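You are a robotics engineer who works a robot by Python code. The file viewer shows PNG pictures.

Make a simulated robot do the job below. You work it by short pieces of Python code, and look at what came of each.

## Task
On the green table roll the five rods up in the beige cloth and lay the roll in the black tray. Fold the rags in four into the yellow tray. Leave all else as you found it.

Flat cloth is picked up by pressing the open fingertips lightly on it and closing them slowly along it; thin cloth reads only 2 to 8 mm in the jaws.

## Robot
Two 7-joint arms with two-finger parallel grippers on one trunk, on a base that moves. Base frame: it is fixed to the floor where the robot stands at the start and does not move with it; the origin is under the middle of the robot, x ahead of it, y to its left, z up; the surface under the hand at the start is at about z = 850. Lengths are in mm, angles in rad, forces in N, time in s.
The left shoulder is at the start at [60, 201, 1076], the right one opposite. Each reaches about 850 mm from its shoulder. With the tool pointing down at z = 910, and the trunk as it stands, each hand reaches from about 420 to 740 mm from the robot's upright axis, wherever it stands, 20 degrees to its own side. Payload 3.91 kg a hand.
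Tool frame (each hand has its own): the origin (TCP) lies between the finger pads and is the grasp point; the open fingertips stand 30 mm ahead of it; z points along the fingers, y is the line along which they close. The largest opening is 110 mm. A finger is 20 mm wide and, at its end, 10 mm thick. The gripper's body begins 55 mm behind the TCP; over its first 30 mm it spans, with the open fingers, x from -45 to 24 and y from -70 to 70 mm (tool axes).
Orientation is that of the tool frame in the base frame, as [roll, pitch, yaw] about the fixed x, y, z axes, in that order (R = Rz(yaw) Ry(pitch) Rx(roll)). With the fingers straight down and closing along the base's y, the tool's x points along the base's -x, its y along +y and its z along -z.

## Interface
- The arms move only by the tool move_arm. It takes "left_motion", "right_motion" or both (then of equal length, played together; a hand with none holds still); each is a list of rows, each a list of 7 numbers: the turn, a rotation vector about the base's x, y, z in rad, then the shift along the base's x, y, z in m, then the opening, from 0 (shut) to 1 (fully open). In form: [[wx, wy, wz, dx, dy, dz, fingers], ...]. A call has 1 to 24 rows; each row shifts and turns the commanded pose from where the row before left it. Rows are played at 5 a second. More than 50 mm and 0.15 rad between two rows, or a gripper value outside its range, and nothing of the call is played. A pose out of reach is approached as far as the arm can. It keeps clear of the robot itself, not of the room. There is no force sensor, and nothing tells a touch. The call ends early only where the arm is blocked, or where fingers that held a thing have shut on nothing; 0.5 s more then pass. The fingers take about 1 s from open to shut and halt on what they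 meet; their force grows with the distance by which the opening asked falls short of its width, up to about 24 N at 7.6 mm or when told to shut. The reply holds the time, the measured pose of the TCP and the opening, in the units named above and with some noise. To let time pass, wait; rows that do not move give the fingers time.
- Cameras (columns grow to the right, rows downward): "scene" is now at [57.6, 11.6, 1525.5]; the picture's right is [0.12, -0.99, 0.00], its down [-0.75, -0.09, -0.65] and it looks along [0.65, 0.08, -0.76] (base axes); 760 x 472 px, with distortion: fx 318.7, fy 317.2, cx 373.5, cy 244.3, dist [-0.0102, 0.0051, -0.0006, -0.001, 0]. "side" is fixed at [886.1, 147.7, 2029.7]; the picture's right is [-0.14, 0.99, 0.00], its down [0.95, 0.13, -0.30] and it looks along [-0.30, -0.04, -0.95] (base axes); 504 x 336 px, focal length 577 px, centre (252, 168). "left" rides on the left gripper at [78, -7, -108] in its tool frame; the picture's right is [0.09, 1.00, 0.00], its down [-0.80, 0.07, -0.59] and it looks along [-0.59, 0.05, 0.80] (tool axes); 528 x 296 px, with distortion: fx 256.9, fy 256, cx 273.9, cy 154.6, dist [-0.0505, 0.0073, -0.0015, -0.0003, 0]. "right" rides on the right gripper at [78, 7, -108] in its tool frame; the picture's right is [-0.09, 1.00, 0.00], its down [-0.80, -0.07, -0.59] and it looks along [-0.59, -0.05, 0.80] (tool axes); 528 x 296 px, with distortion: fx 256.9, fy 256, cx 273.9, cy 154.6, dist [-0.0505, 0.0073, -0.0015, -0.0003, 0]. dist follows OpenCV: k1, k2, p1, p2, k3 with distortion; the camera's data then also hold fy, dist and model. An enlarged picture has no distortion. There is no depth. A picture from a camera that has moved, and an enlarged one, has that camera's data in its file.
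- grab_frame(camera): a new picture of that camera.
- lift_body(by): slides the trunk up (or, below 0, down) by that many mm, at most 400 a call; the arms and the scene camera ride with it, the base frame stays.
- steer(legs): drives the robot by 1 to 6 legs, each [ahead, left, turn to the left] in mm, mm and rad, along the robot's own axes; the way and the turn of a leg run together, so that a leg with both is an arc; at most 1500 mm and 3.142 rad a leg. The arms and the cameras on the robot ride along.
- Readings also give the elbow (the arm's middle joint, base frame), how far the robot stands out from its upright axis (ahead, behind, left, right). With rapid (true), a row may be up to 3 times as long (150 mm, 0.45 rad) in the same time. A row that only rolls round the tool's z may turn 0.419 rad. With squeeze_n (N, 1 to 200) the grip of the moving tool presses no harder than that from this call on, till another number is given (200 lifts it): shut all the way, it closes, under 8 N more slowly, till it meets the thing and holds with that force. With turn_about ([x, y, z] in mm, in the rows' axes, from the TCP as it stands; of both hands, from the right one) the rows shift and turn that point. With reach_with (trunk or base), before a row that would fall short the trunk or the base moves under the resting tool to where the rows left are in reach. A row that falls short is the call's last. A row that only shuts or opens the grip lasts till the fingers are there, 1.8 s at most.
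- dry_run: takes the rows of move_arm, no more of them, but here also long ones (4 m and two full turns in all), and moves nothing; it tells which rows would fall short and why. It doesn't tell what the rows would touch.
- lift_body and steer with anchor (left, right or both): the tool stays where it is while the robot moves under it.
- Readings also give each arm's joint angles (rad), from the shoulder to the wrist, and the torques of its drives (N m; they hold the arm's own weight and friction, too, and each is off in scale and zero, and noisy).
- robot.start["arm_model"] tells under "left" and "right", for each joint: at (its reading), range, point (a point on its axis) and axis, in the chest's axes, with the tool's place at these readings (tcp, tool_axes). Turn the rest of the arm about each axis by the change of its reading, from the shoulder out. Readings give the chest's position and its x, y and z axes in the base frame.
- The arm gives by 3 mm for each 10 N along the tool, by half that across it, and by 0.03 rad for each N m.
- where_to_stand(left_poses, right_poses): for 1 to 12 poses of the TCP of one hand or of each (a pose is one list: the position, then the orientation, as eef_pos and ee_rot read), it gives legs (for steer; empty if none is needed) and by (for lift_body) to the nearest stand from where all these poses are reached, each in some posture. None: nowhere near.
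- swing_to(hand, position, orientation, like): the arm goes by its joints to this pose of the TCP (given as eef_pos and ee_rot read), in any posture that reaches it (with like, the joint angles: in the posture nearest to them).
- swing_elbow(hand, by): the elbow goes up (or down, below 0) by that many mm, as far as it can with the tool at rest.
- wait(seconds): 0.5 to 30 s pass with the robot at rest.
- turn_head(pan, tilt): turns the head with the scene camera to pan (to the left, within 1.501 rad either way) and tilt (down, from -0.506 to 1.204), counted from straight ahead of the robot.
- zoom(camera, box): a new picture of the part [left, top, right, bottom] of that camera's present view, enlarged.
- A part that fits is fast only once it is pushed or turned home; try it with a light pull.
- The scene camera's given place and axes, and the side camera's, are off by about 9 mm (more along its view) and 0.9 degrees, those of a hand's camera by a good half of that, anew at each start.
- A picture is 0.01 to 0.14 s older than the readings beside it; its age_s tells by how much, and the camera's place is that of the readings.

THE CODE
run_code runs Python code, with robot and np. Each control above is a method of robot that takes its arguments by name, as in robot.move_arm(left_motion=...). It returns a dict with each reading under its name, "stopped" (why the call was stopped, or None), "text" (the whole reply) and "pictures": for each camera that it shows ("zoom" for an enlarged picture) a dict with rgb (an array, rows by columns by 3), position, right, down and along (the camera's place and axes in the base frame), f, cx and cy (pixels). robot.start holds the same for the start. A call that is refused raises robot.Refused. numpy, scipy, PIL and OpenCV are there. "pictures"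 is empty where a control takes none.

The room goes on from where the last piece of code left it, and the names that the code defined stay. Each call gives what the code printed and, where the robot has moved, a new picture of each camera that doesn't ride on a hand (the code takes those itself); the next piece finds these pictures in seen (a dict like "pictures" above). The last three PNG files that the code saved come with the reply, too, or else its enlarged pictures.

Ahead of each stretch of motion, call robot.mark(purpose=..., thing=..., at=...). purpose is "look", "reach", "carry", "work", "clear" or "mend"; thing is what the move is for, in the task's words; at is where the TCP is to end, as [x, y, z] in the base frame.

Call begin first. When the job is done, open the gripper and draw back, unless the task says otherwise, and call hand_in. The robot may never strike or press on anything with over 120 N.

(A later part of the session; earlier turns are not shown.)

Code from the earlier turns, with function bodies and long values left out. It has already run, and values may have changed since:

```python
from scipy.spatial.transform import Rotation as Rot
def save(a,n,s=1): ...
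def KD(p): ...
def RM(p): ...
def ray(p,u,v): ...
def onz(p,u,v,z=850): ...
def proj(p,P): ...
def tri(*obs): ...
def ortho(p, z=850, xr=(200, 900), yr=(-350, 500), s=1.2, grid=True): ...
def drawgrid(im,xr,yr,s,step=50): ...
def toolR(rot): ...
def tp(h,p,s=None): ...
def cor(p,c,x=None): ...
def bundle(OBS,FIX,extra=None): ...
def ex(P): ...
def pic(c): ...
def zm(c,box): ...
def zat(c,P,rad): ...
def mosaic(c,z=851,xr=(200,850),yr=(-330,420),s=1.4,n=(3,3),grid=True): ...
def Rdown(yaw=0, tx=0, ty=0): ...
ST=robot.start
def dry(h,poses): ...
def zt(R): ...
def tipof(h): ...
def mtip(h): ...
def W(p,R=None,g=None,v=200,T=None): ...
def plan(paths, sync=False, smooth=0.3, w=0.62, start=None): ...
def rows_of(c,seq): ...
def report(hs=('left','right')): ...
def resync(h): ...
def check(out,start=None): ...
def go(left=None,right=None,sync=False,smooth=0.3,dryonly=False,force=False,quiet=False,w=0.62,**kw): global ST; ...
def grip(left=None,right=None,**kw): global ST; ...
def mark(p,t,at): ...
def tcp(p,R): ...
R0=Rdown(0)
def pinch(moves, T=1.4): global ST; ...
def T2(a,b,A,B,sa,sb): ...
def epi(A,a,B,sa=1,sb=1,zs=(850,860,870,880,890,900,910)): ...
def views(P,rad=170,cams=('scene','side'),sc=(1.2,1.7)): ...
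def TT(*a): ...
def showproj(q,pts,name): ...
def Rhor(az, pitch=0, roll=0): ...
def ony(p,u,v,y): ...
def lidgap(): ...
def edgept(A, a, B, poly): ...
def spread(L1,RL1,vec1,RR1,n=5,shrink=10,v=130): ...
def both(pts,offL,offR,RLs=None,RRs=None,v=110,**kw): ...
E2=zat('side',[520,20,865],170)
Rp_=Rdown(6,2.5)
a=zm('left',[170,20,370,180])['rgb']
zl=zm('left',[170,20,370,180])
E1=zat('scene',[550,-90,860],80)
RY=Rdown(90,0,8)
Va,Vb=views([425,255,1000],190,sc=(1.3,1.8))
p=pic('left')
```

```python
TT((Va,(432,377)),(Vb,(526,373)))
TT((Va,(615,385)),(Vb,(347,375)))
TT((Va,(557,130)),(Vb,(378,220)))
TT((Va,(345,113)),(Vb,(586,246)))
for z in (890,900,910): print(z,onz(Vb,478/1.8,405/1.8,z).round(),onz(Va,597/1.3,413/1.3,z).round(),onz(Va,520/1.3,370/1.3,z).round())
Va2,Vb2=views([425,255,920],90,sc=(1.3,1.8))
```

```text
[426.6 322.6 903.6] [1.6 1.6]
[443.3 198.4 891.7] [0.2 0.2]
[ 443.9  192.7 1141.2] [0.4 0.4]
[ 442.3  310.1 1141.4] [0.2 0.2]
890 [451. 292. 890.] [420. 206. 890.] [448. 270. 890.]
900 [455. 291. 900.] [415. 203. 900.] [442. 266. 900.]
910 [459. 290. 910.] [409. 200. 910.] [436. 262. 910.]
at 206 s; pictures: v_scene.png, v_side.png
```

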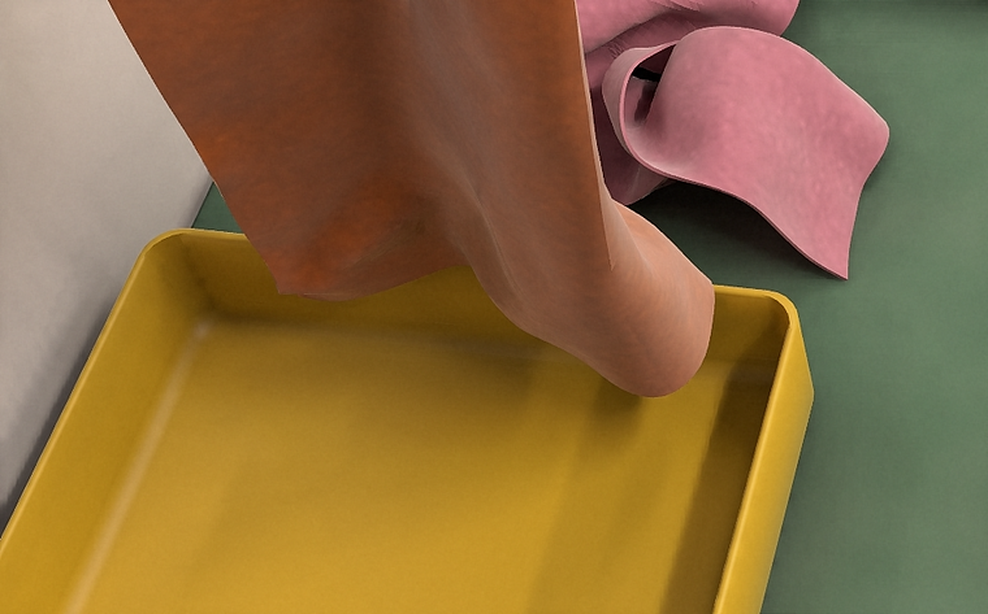

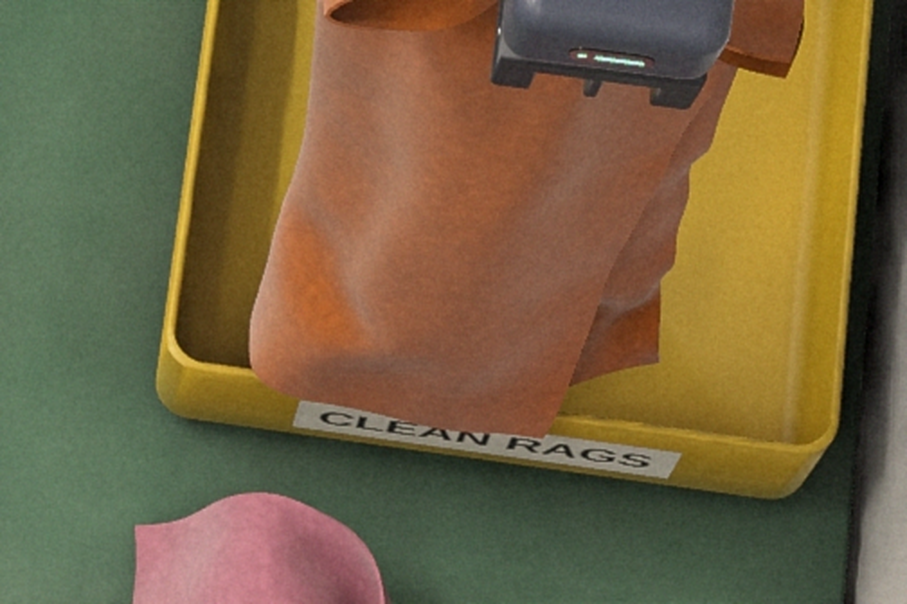

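```python
RY2=Rdown(90,0,16)
mark('work','orange rag',tcp([285,256,975],RY2))
go(left=[W([405,254,1124],v=70),W([396,256,1098],v=70),W([362,256,1068],v=80),W([305,256,1008],RY2,v=90),W([285,256,975],v=80)],smooth=0.3)
Va,Vb=views([350,265,900],130,sc=(1.3,1.8))
p=pic('left');save(p['rgb'],'h.png',1.6)
```

```text
left tip [284.1 256.1 975.4] err [-0.9  0.1  0.4] rot err 0.003 open 4.6 elbow [106.0, 299.0, 1397.0] q [-0.38  0.15 -0.44  2.12 -0.32  1.17  1.72] tau [-3.1 -4.2  1.1 -3.4 -0.   0.4  0. ]
t 209.4 out [580.0, 290.0, 360.0, 340.0] chest [1.8, 0.1, 1076.2] base [-3.0, -1.9, -0.001]
at 210 s; pictures: scene, side, v_scene.png, v_side.png, h.png
```

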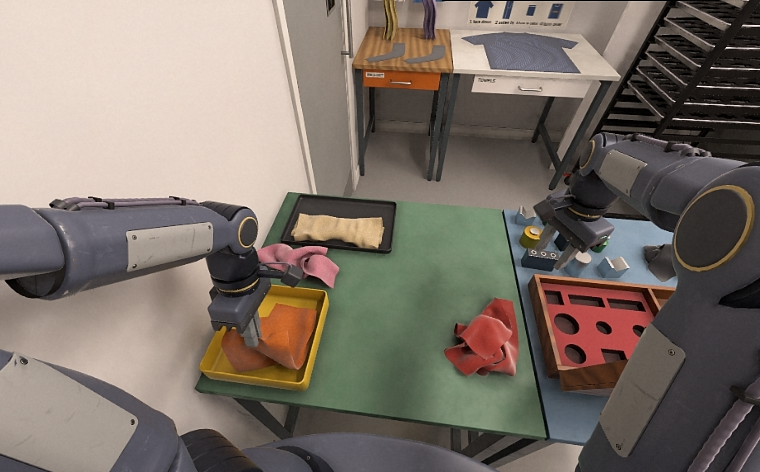

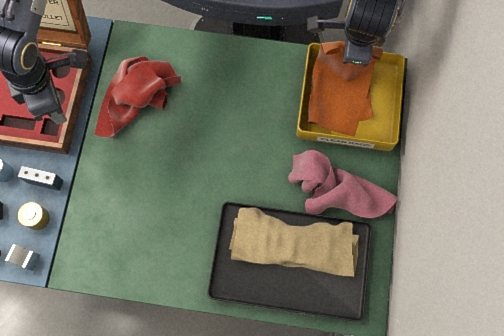

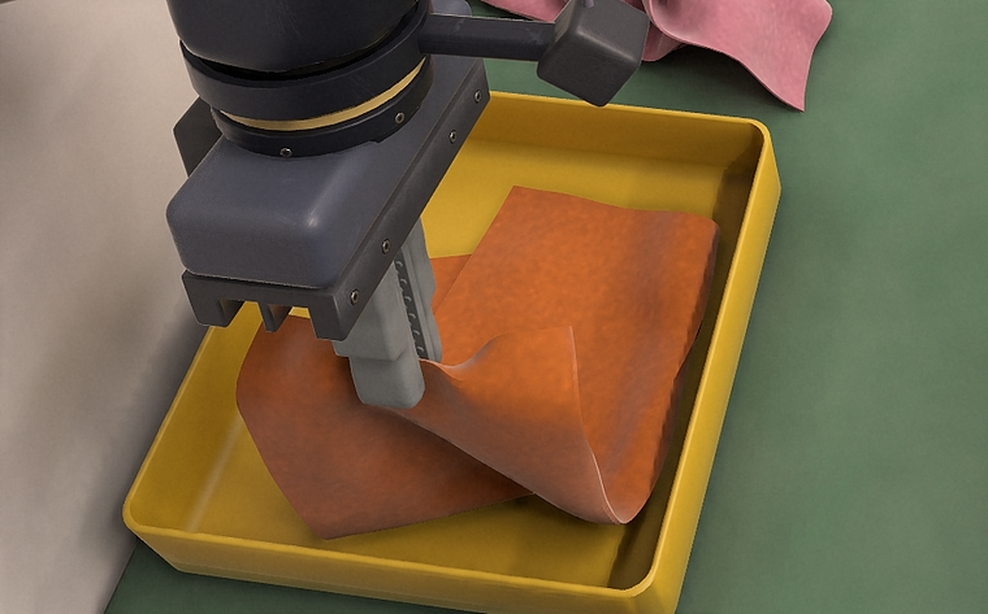

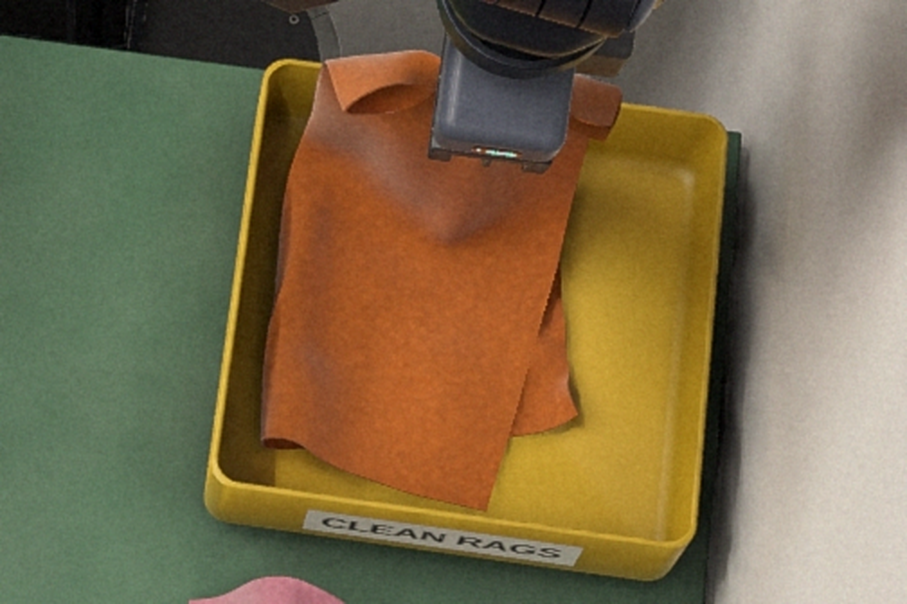

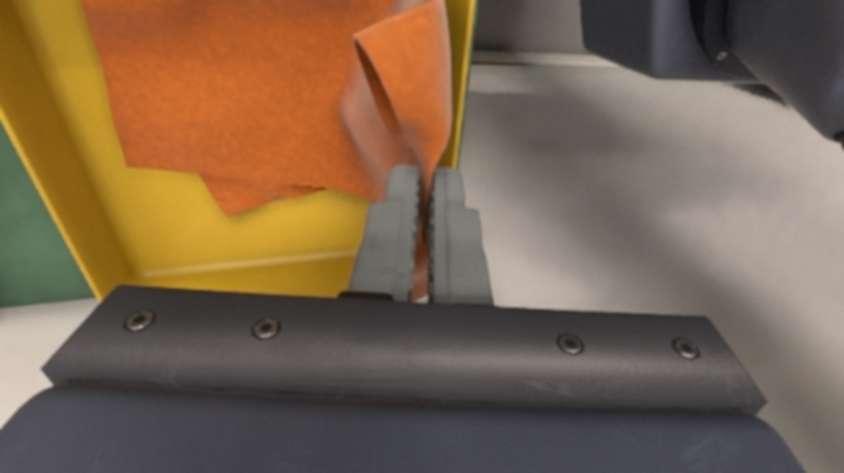

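```python
mark('mend','orange rag',tcp([535,135,885],R0))
go(left=[W([320,250,1060],RY,v=150),W([370,215,1140],Rdown(80),v=160),W([480,10,1150],Rdown(30),v=190),W([535,-140,1125],R0,v=170),W([535,-135,1100],v=100),W([535,-95,1070],v=110),W([535,40,945],v=130),W([535,100,900],v=110),W([535,135,890],v=80)],smooth=0.4)
E2=zat('side',[520,20,865],170);save(ortho(E2,853,(420,660),(-170,200),2.6),'o.png')
E1=zat('scene',[540,20,870],170);save(E1['rgb'],'e1.png',1.2)
```

```text
left tip [534.2 135.3 890.4] err [-0.8  0.3  0.4] rot err 0.010 open 4.4 elbow [301.0, 234.0, 1311.0] q [-0.2   0.82 -0.05  1.48 -0.39  0.94  0.42] tau [ -8.3 -11.3   1.7  -4.2  -0.    0.1  -0. ]
t 217.9 out [590.0, 290.0, 300.0, 340.0] chest [2.6, -0.2, 1076.2] base [-3.0, -1.9, -0.001]
at 218 s; pictures: scene, side, o.png, e1.png
```

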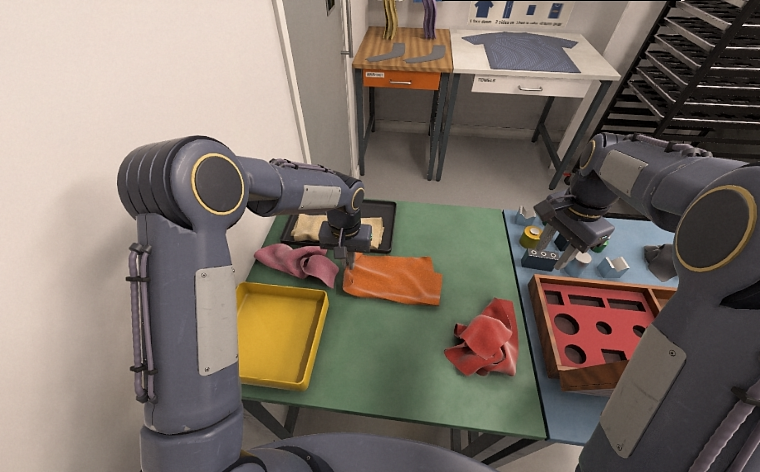

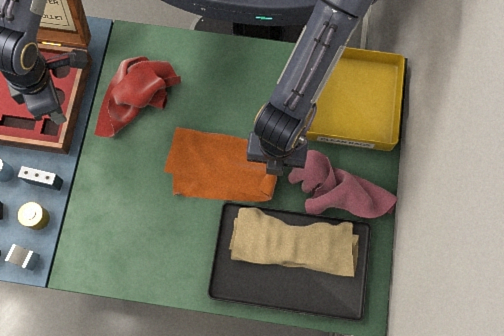

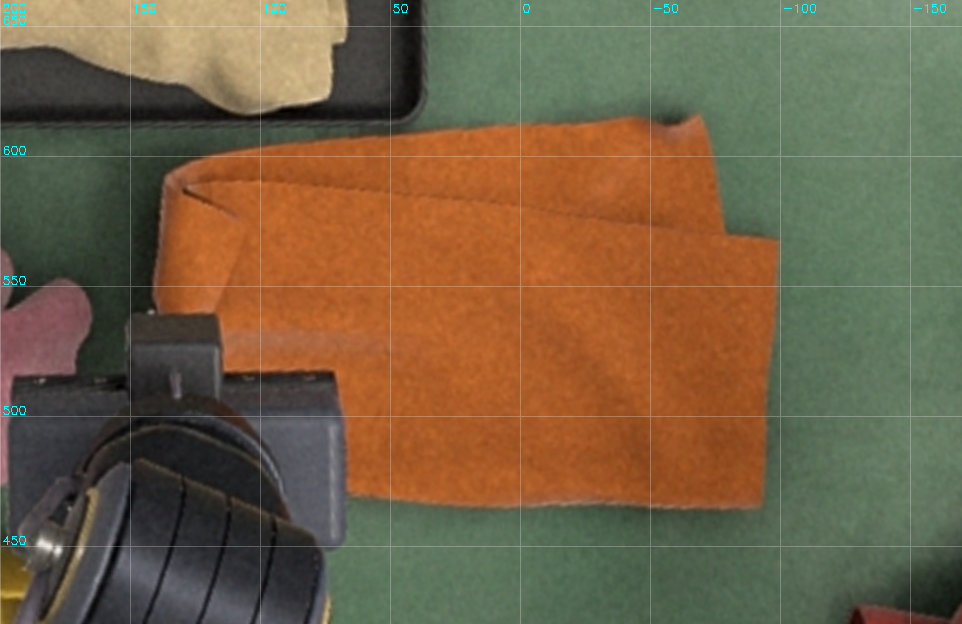

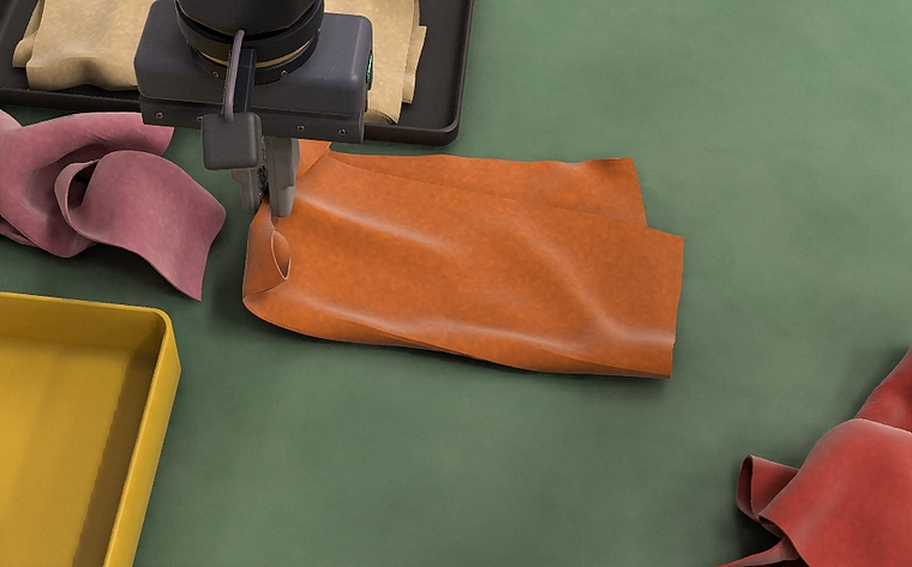

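```python
Rc=Rdown(-93)
mark('mend','orange rag',tcp([553,-95,849.5],Rc))
go(right=[W([550,-110,910],Rc,40),W([553,-95,872],v=80)])
zr=zm('right',[170,20,370,180]);save(ortho(zr,852.5,(510,630),(-130,-30),7),'o2.png')
```

```text
right tip [551.1 -96.5 872.5] err [-1.9 -1.5  0.5] rot err 0.007 open 41.6 elbow [299.0, -107.0, 1296.0] q [-0.6   1.03 -0.65  1.38  0.25  0.92  1.68] tau [ -6.6 -15.7  -0.6  -4.9  -0.   -0.   -0. ]
t 221.2 out [610.0, 290.0, 300.0, 300.0] chest [2.8, 0.4, 1076.2] base [-3.0, -1.9, -0.001]
at 221 s; pictures: scene, side, o2.png
```

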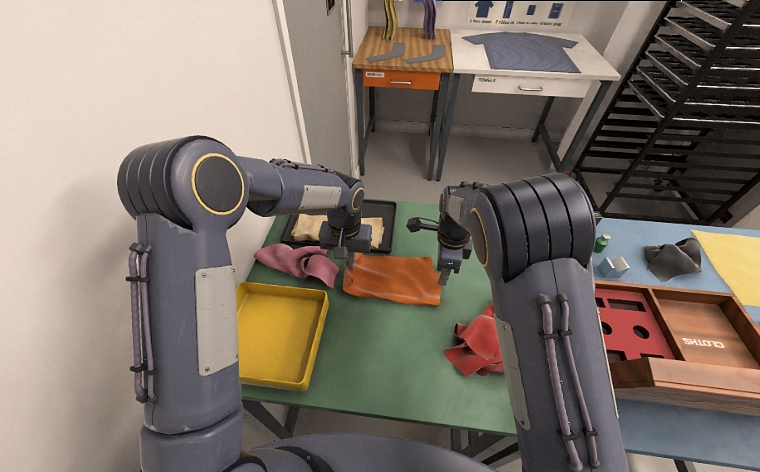

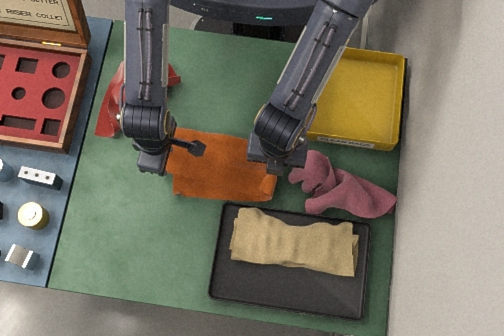

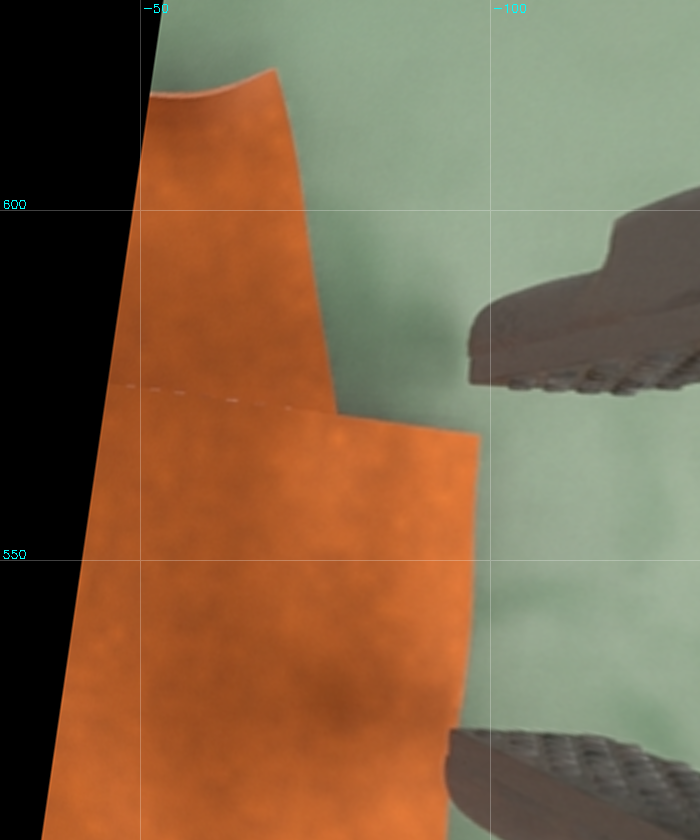

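```python
go(right=[W([556,-93.5,857],g=37,v=50),W([556,-93.5,849.3],v=20)],smooth=0.15)
pinch({'right':[0,0,0]},T=1.6)
zr=zm('right',[170,20,370,180]);a=zr['rgb']
if ST['right_opening']>0.8:
    mark('mend','orange rag',tcp([585,-72,866],Rc))
    go(right=[W([558,-92,866],v=40),W([586,-70,868],Rdown(-82),v=45)],smooth=0.2)
zr=zm('right',[120,0,420,180]);save(np.vstack([a,zr['rgb']]),'h.png',1.5)
E2=zat('side',[520,20,865],170);save(ortho(E2,853,(420,660),(-170,200),2.6),'o.png')
E1=zat('scene',[540,20,870],170);save(E1['rgb'],'e1.png',1.2)
```

```text
right tip [554.1 -95.2 851.9] err [-1.9 -1.7  2.6] rot err 0.007 open 36.8 elbow [310.0, -107.0, 1284.0] q [-0.57  1.07 -0.63  1.37  0.26  0.89  1.67] tau [ -6.6 -13.   -0.   -4.    0.1  -0.2   0. ]
t 222.5 out [610.0, 290.0, 300.0, 300.0] chest [2.5, 0.4, 1076.3] base [-3.0, -1.9, -0.001]
open 4.4 1.6 None
right tip [584.4 -71.6 868.8] err [-1.6 -1.6  0.8] rot err 0.006 open 1.6 elbow [319.0, -104.0, 1270.0] q [-0.55  1.12 -0.59  1.19  0.21  1.01  1.56] tau [ -7.9 -16.3  -0.   -5.2  -0.   -0.1   0. ]
t 228.4 out [640.0, 290.0, 300.0, 300.0] chest [2.9, 0.4, 1076.2] base [-3.0, -1.9, -0.001]
at 228 s; pictures: scene, side, h.png, o.png, e1.png
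```

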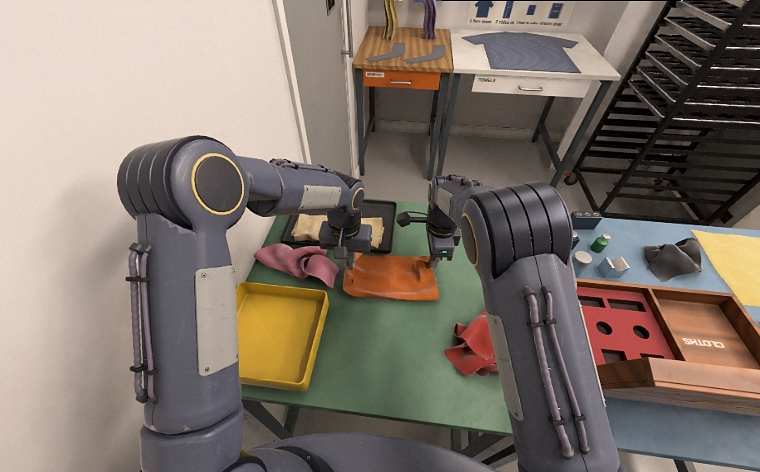

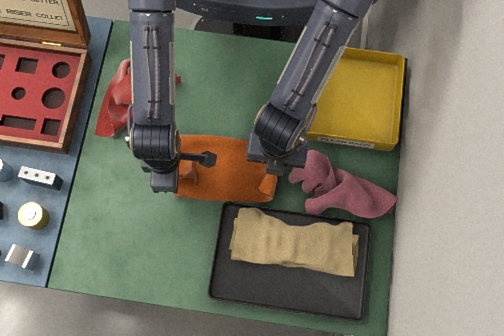

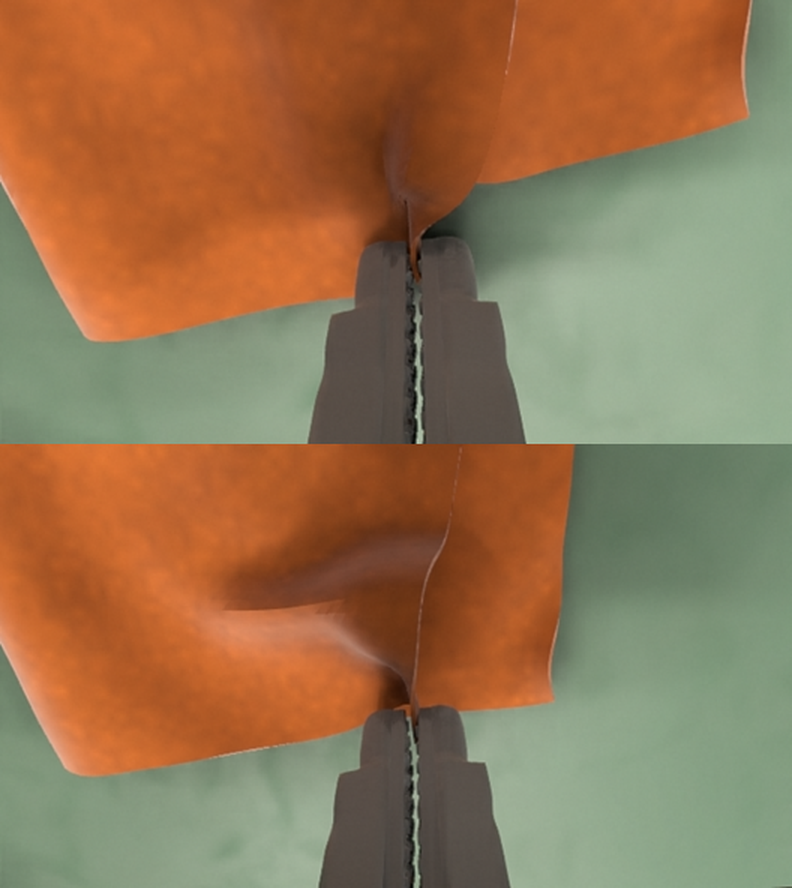

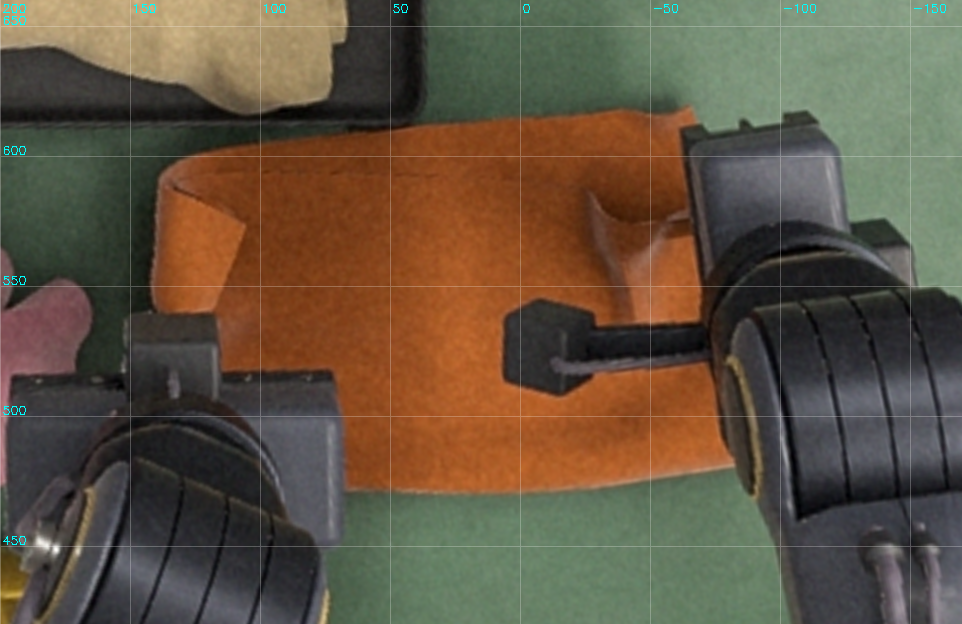

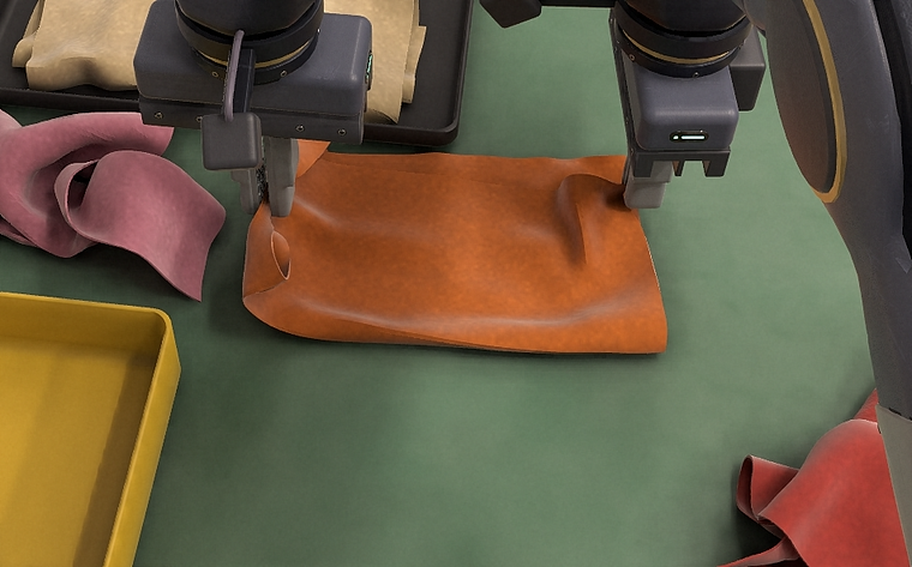

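```python
mark('mend','orange rag',tcp([611,-76,862],Rc))
go(right=[W([600,-78,866],v=40),W([612,-77,861],v=35)],smooth=0.2)
zr=zm('right',[120,0,420,180]);a=zr['rgb']
E2=zat('side',[520,20,865],170);o1=ortho(E2,853,(440,650),(-170,200),2.4)
mark('clear','orange rag',tcp([540,-250,990],Rdown(-60)))
go(right=[W(None,g=18,T=0.5),W([614,-90,900],v=90),W([540,-270,1000],Rdown(-60),42,v=190)])
E2=zat('side',[520,20,865],170);save(np.vstack([o1,ortho(E2,853,(440,650),(-170,200),2.4)]),'o.png')
E1=zat('scene',[540,20,870],170);save(E1['rgb'],'e1.png',1.2)
```

```text
right tip [610.5 -78.4 861.8] err [-1.5 -1.4  0.8] rot err 0.006 open 1.6 elbow [336.0, -108.0, 1248.0] q [-0.49  1.18 -0.58  1.05  0.22  1.07  1.55] tau [ -7.7 -17.3   0.   -5.6   0.1  -0.1   0. ]
t 229.7 out [670.0, 290.0, 300.0, 300.0] chest [3.0, 0.4, 1076.2] base [-3.0, -1.9, -0.001]
right tip [ 538.4 -271.6 1000.9] err [-1.6 -1.6  0.9] rot err 0.002 open 41.9 elbow [249.0, -230.0, 1355.0] q [-0.35  0.64 -0.6   1.36 -0.    1.18  0.9 ] tau [ -6.9 -12.2   0.8  -5.8   0.    0.    0. ]
t 233.8 out [600.0, 290.0, 300.0, 320.0] chest [2.6, -0.2, 1076.2] base [-3.0, -1.9, -0.001]
at 234 s; pictures: scene, side, o.png, e1.png
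```

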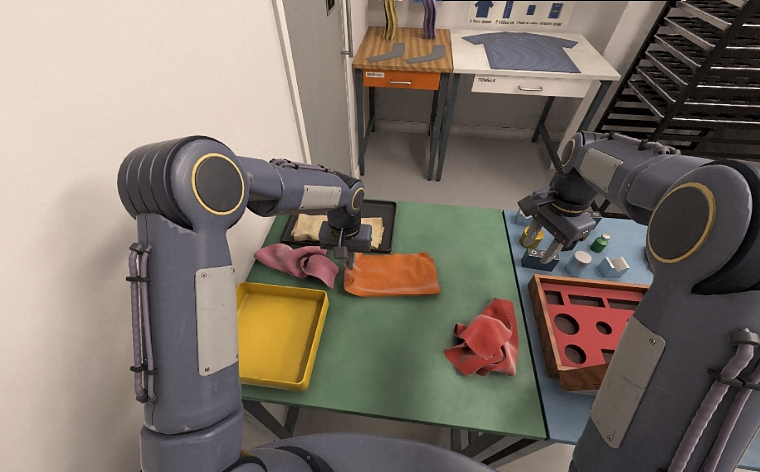

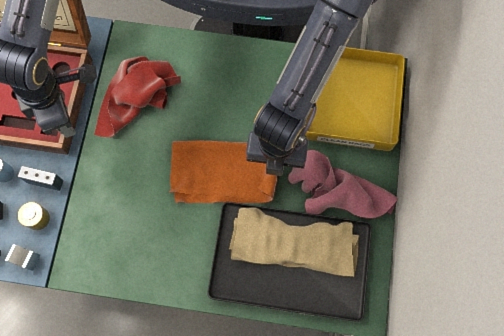

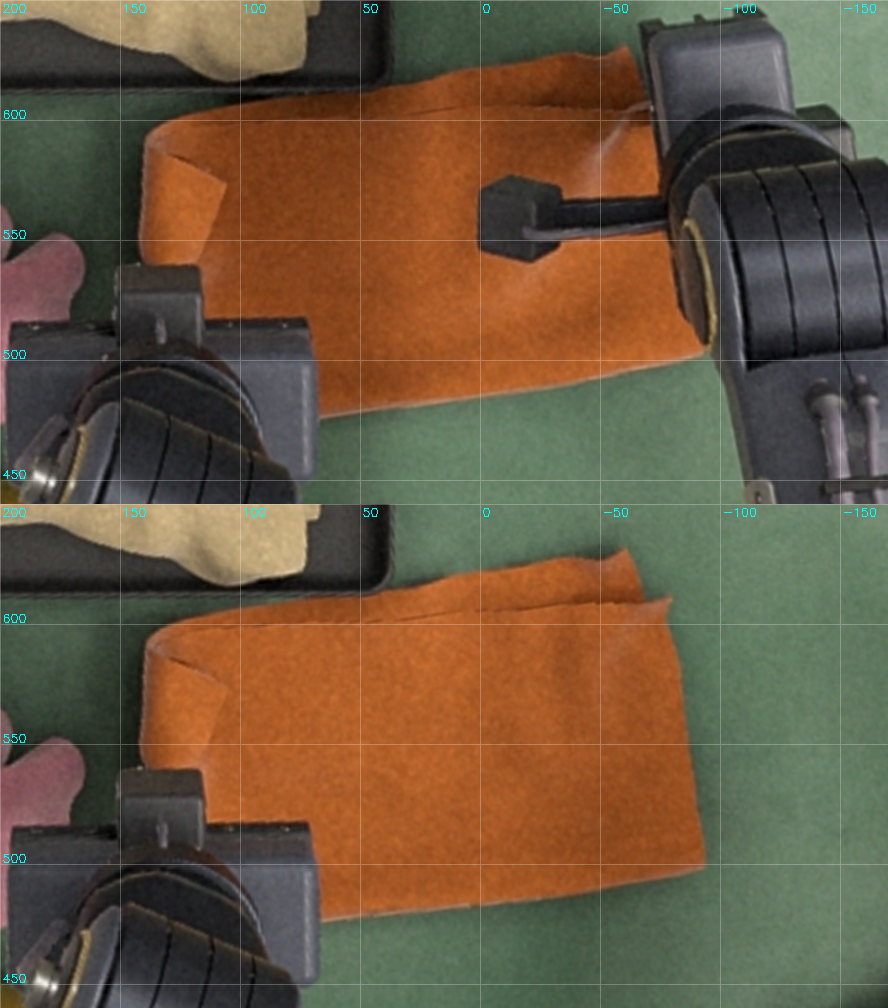

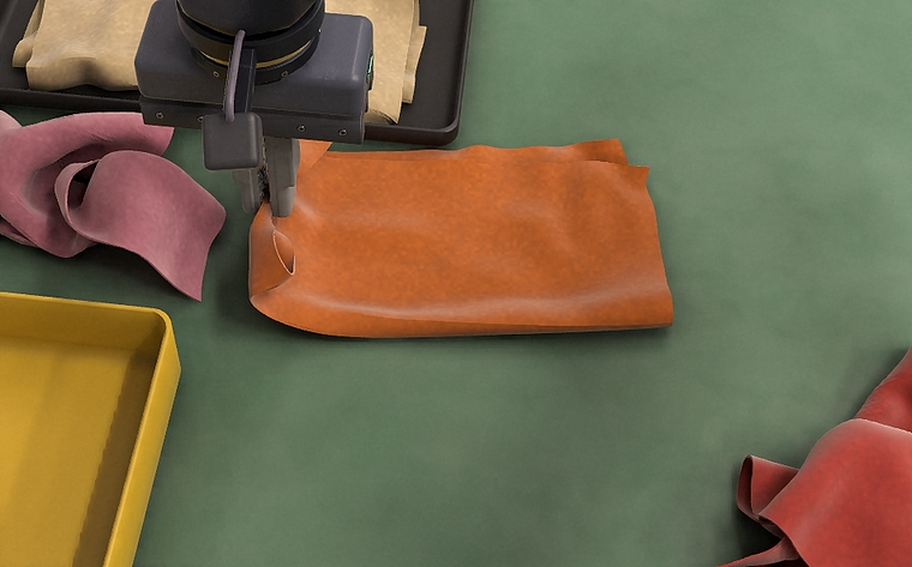

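```python
R11=Rdown(11)
mark('work','orange rag',tcp([553,-46,868],R11))
go(left=[W([537,108,918],v=90),W([542,60,933],Rdown(5),v=100),W([547,8,920],Rdown(9),v=100),W([551,-32,888],R11,v=80),W([553,-44,870],v=50)])
E2=zat('side',[560,0,865],130);save(ortho(E2,857,(440,660),(-150,110),3.2),'o.png')
E1=zat('scene',[555,-10,870],110);save(E1['rgb'],'e1.png',1.2)
p=pic('left');save(p['rgb'],'h.png',1.6)
```

```text
left tip [551.8 -44.4 870.4] err [-1.2 -0.4  0.4] rot err 0.007 open 4.4 elbow [330.0, 115.0, 1261.0] q [-0.49  1.13 -0.06  1.14 -0.3   1.05  0.83] tau [ -8.7 -14.3   1.3  -4.2   0.   -0.    0. ]
t 237.3 out [610.0, 290.0, 300.0, 320.0] chest [2.7, -0.8, 1076.2] base [-3.0, -1.9, -0.001]
at 237 s; pictures: scene, side, o.png, e1.png, h.png
```

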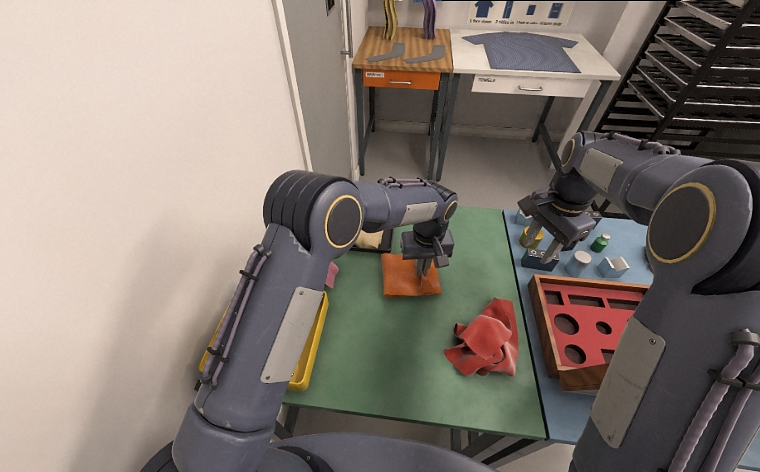

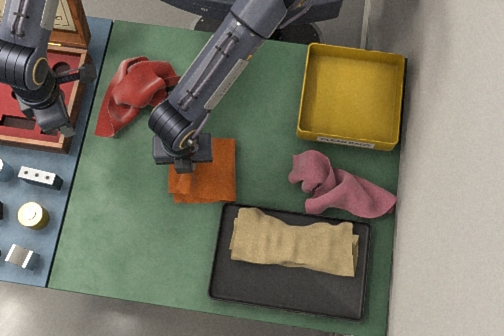

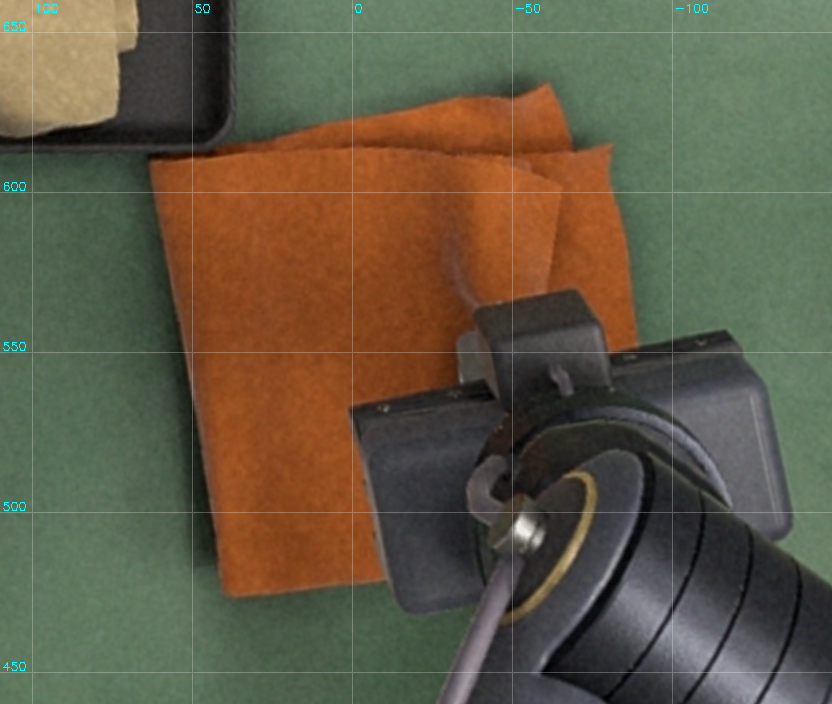

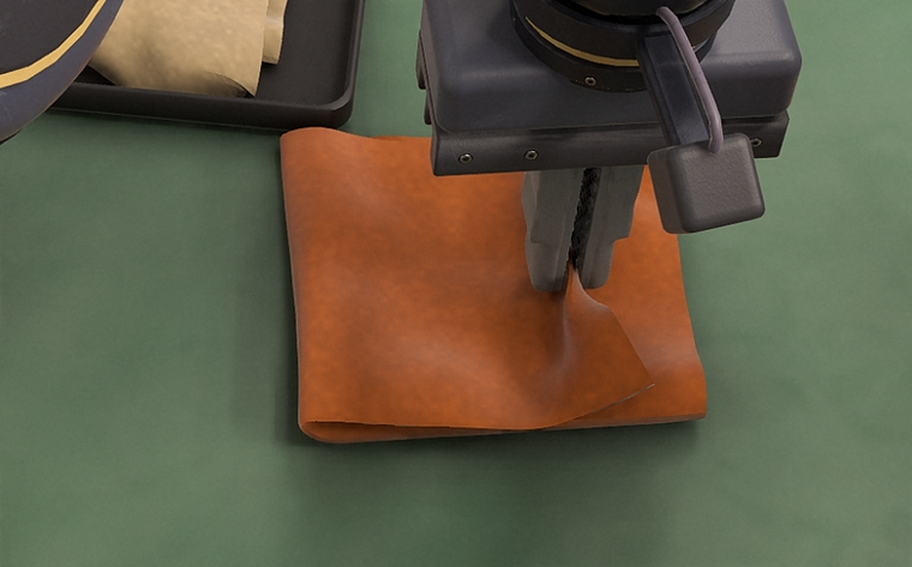

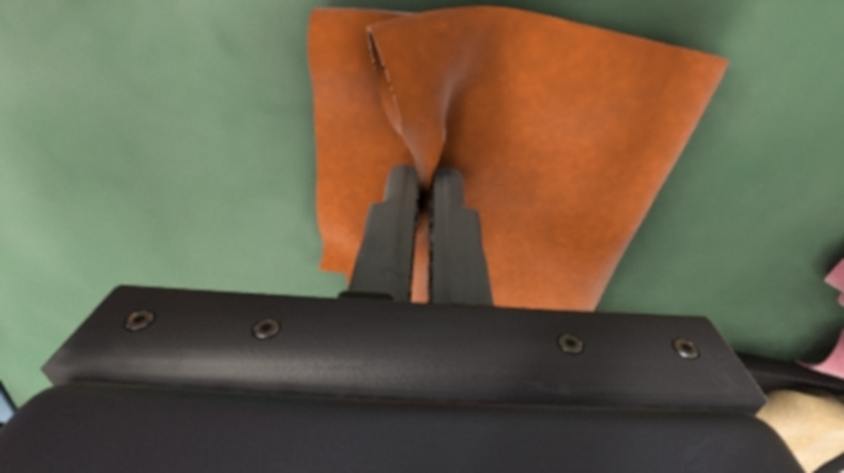

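```python
mark('clear','orange rag',tcp([557,-66,885],R11))
go(left=[W([556,-48,860],v=30),W([559,-66,860],g=46,T=0.9),W([559,-66,885],v=60)],smooth=0.15)
E2=zat('side',[560,0,865],130);save(ortho(E2,857,(440,660),(-150,110),3.2),'o.png')
E1=zat('scene',[555,-10,870],110);save(E1['rgb'],'e1.png',1.2)
p=pic('left');save(ortho(p,856,(470,650),(-130,60),4),'h.png')
```

```text
left tip [557.7 -66.  885.9] err [-1.3 -0.   0.9] rot err 0.006 open 46.0 elbow [328.0, 103.0, 1257.0] q [-0.52  1.16 -0.06  1.05 -0.29  1.12  0.84] tau [ -8.5 -14.3   1.2  -4.4   0.   -0.    0. ]
t 240.3 out [610.0, 290.0, 300.0, 320.0] chest [2.7, -0.8, 1076.2] base [-3.0, -1.9, -0.001]
at 240 s; pictures: scene, side, o.png, e1.png, h.png
```

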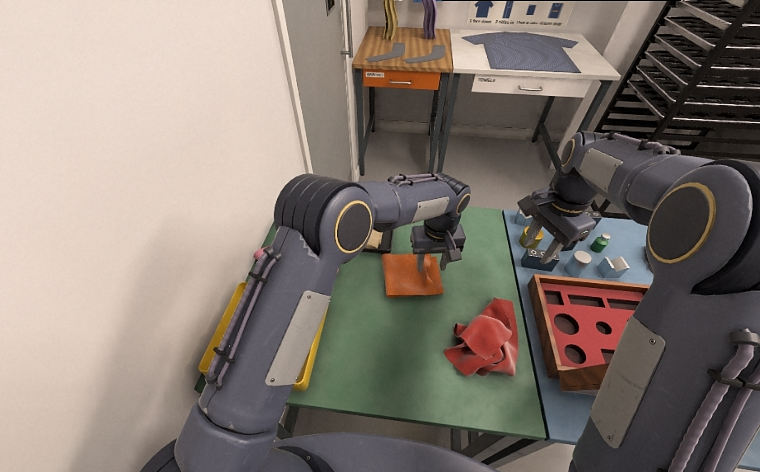

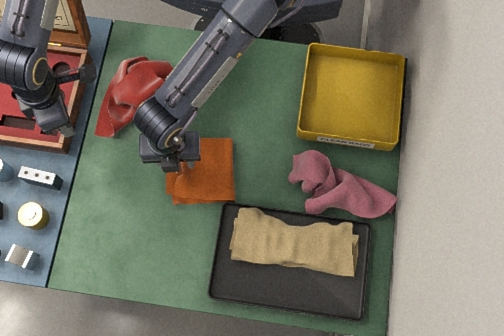

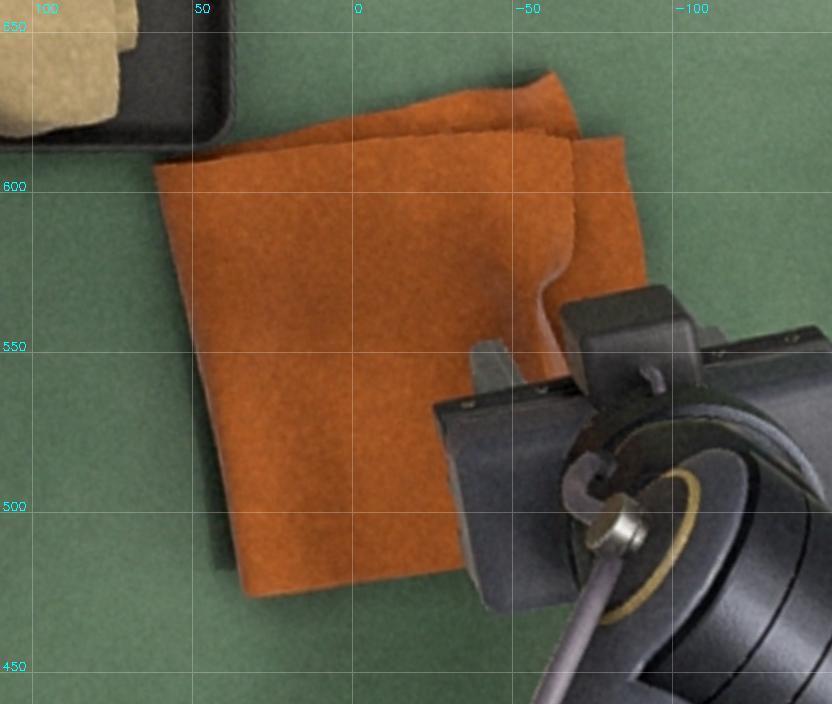

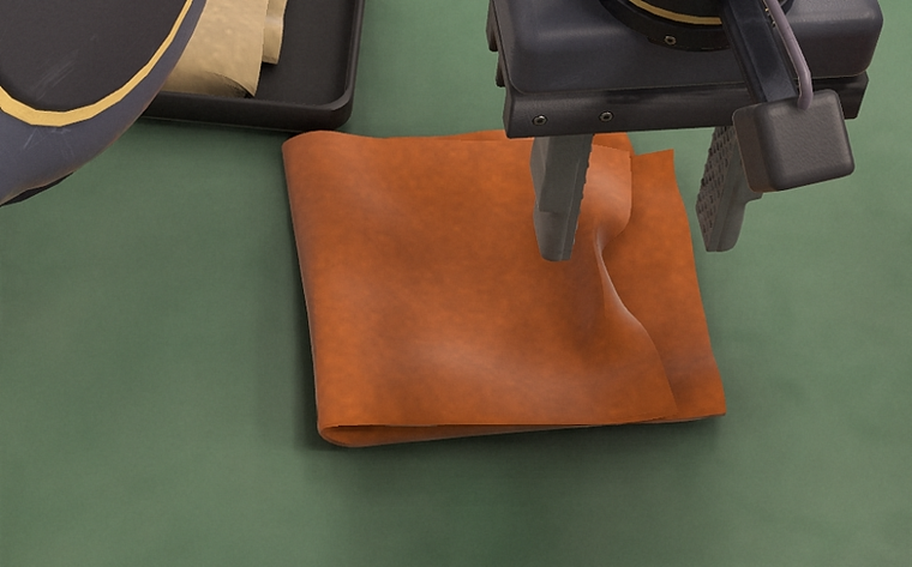

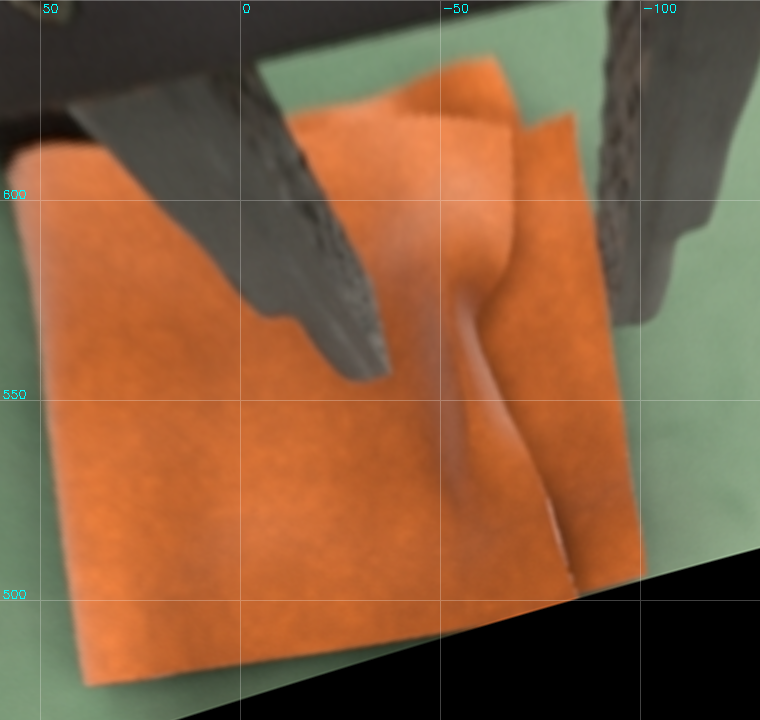

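```python
Rq=Rot.from_euler('z',10,degrees=True)*Rdown(0,3.5)
mark('reach','orange rag',tcp([568,-68,851],Rq))
go(left=[W([568,-68,866],Rq,56,v=60),W([568,-68,850.6],v=20)],smooth=0.15)
a=zm('left',[150,0,390,180])['rgb']
pinch({'left':[0,0,0]},T=2.0)
zl=zm('left',[150,0,390,180]);save(np.vstack([a,zl['rgb']]),'h.png',1.6)
E1=zat('scene',[555,-10,870],110);save(E1['rgb'],'e1.png',1.2)
```

```text
left tip [567.5 -67.6 852.4] err [-0.5  0.4  1.8] rot err 0.003 open 55.9 elbow [340.0, 84.0, 1225.0] q [-0.52  1.27 -0.08  0.93 -0.31  1.16  0.83] tau [ -8.8 -14.4   1.   -3.8  -0.1  -0.    0. ]
t 241.8 out [620.0, 290.0, 300.0, 320.0] chest [2.7, -0.9, 1076.2] base [-3.0, -1.9, -0.001]
open 7.8 41.9 None
at 251 s; pictures: scene, side, h.png, e1.png
```

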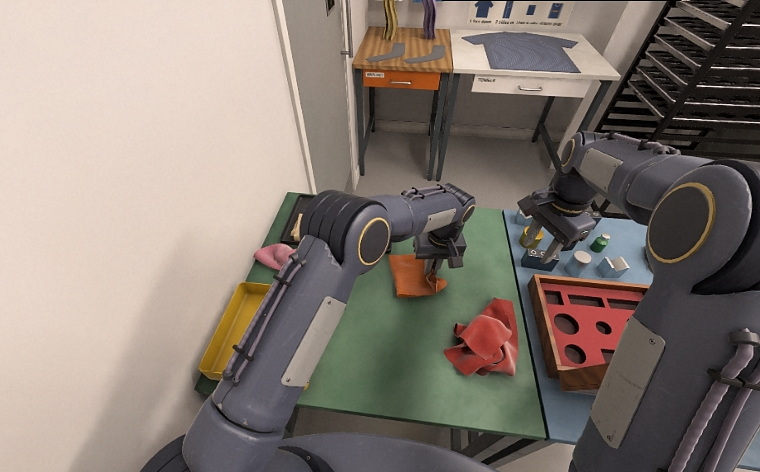

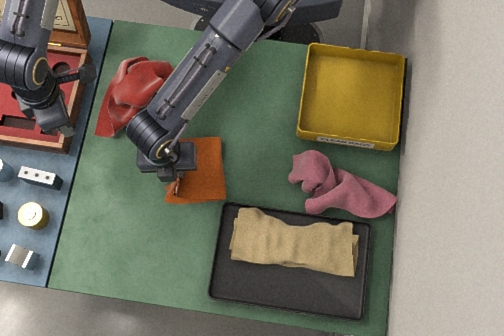

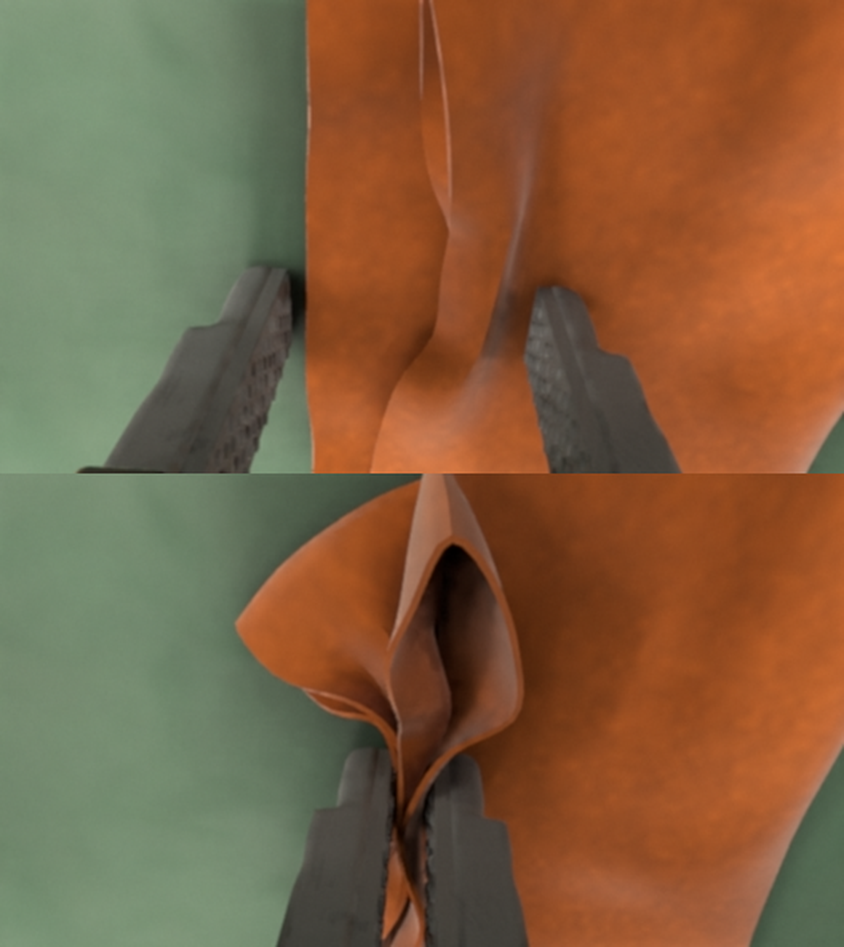

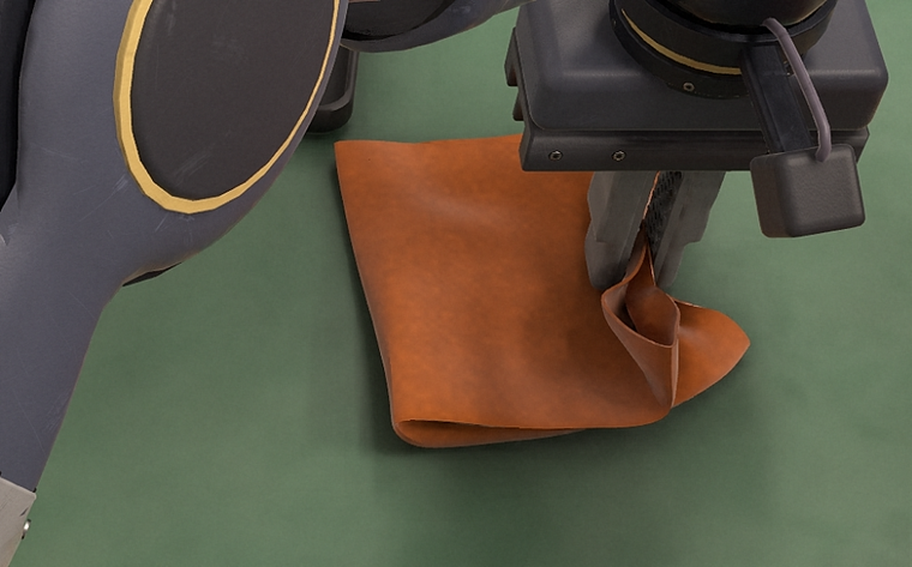

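```python
Rc2=Rdown(0,25)
mark('carry','orange rag',tcp([500,40,1010],Rc2))
go(left=[W([564,-55,900],v=90),W([545,-20,975],Rdown(5,18),v=120),W([490,60,1015],Rc2,v=140)],smooth=0.4)
Va,Vb=views([490,70,960],110,sc=(1.2,1.6))
p=pic('left');save(p['rgb'],'h.png',1.6)
```

```text
left tip [ 489.    60.7 1016.4] err [-1.   0.7  1.4] rot err 0.004 open 4.6 elbow [253.0, 134.0, 1345.0] q [-0.68  0.82 -0.18  1.32 -0.53  1.47  0.72] tau [ -7.3 -10.8   0.8  -4.8  -0.5   0.5   0. ]
t 254.1 out [600.0, 290.0, 300.0, 320.0] chest [2.5, -0.7, 1075.9] base [-3.0, -1.9, -0.001]
at 255 s; pictures: scene, side, v_scene.png, v_side.png, h.png
```

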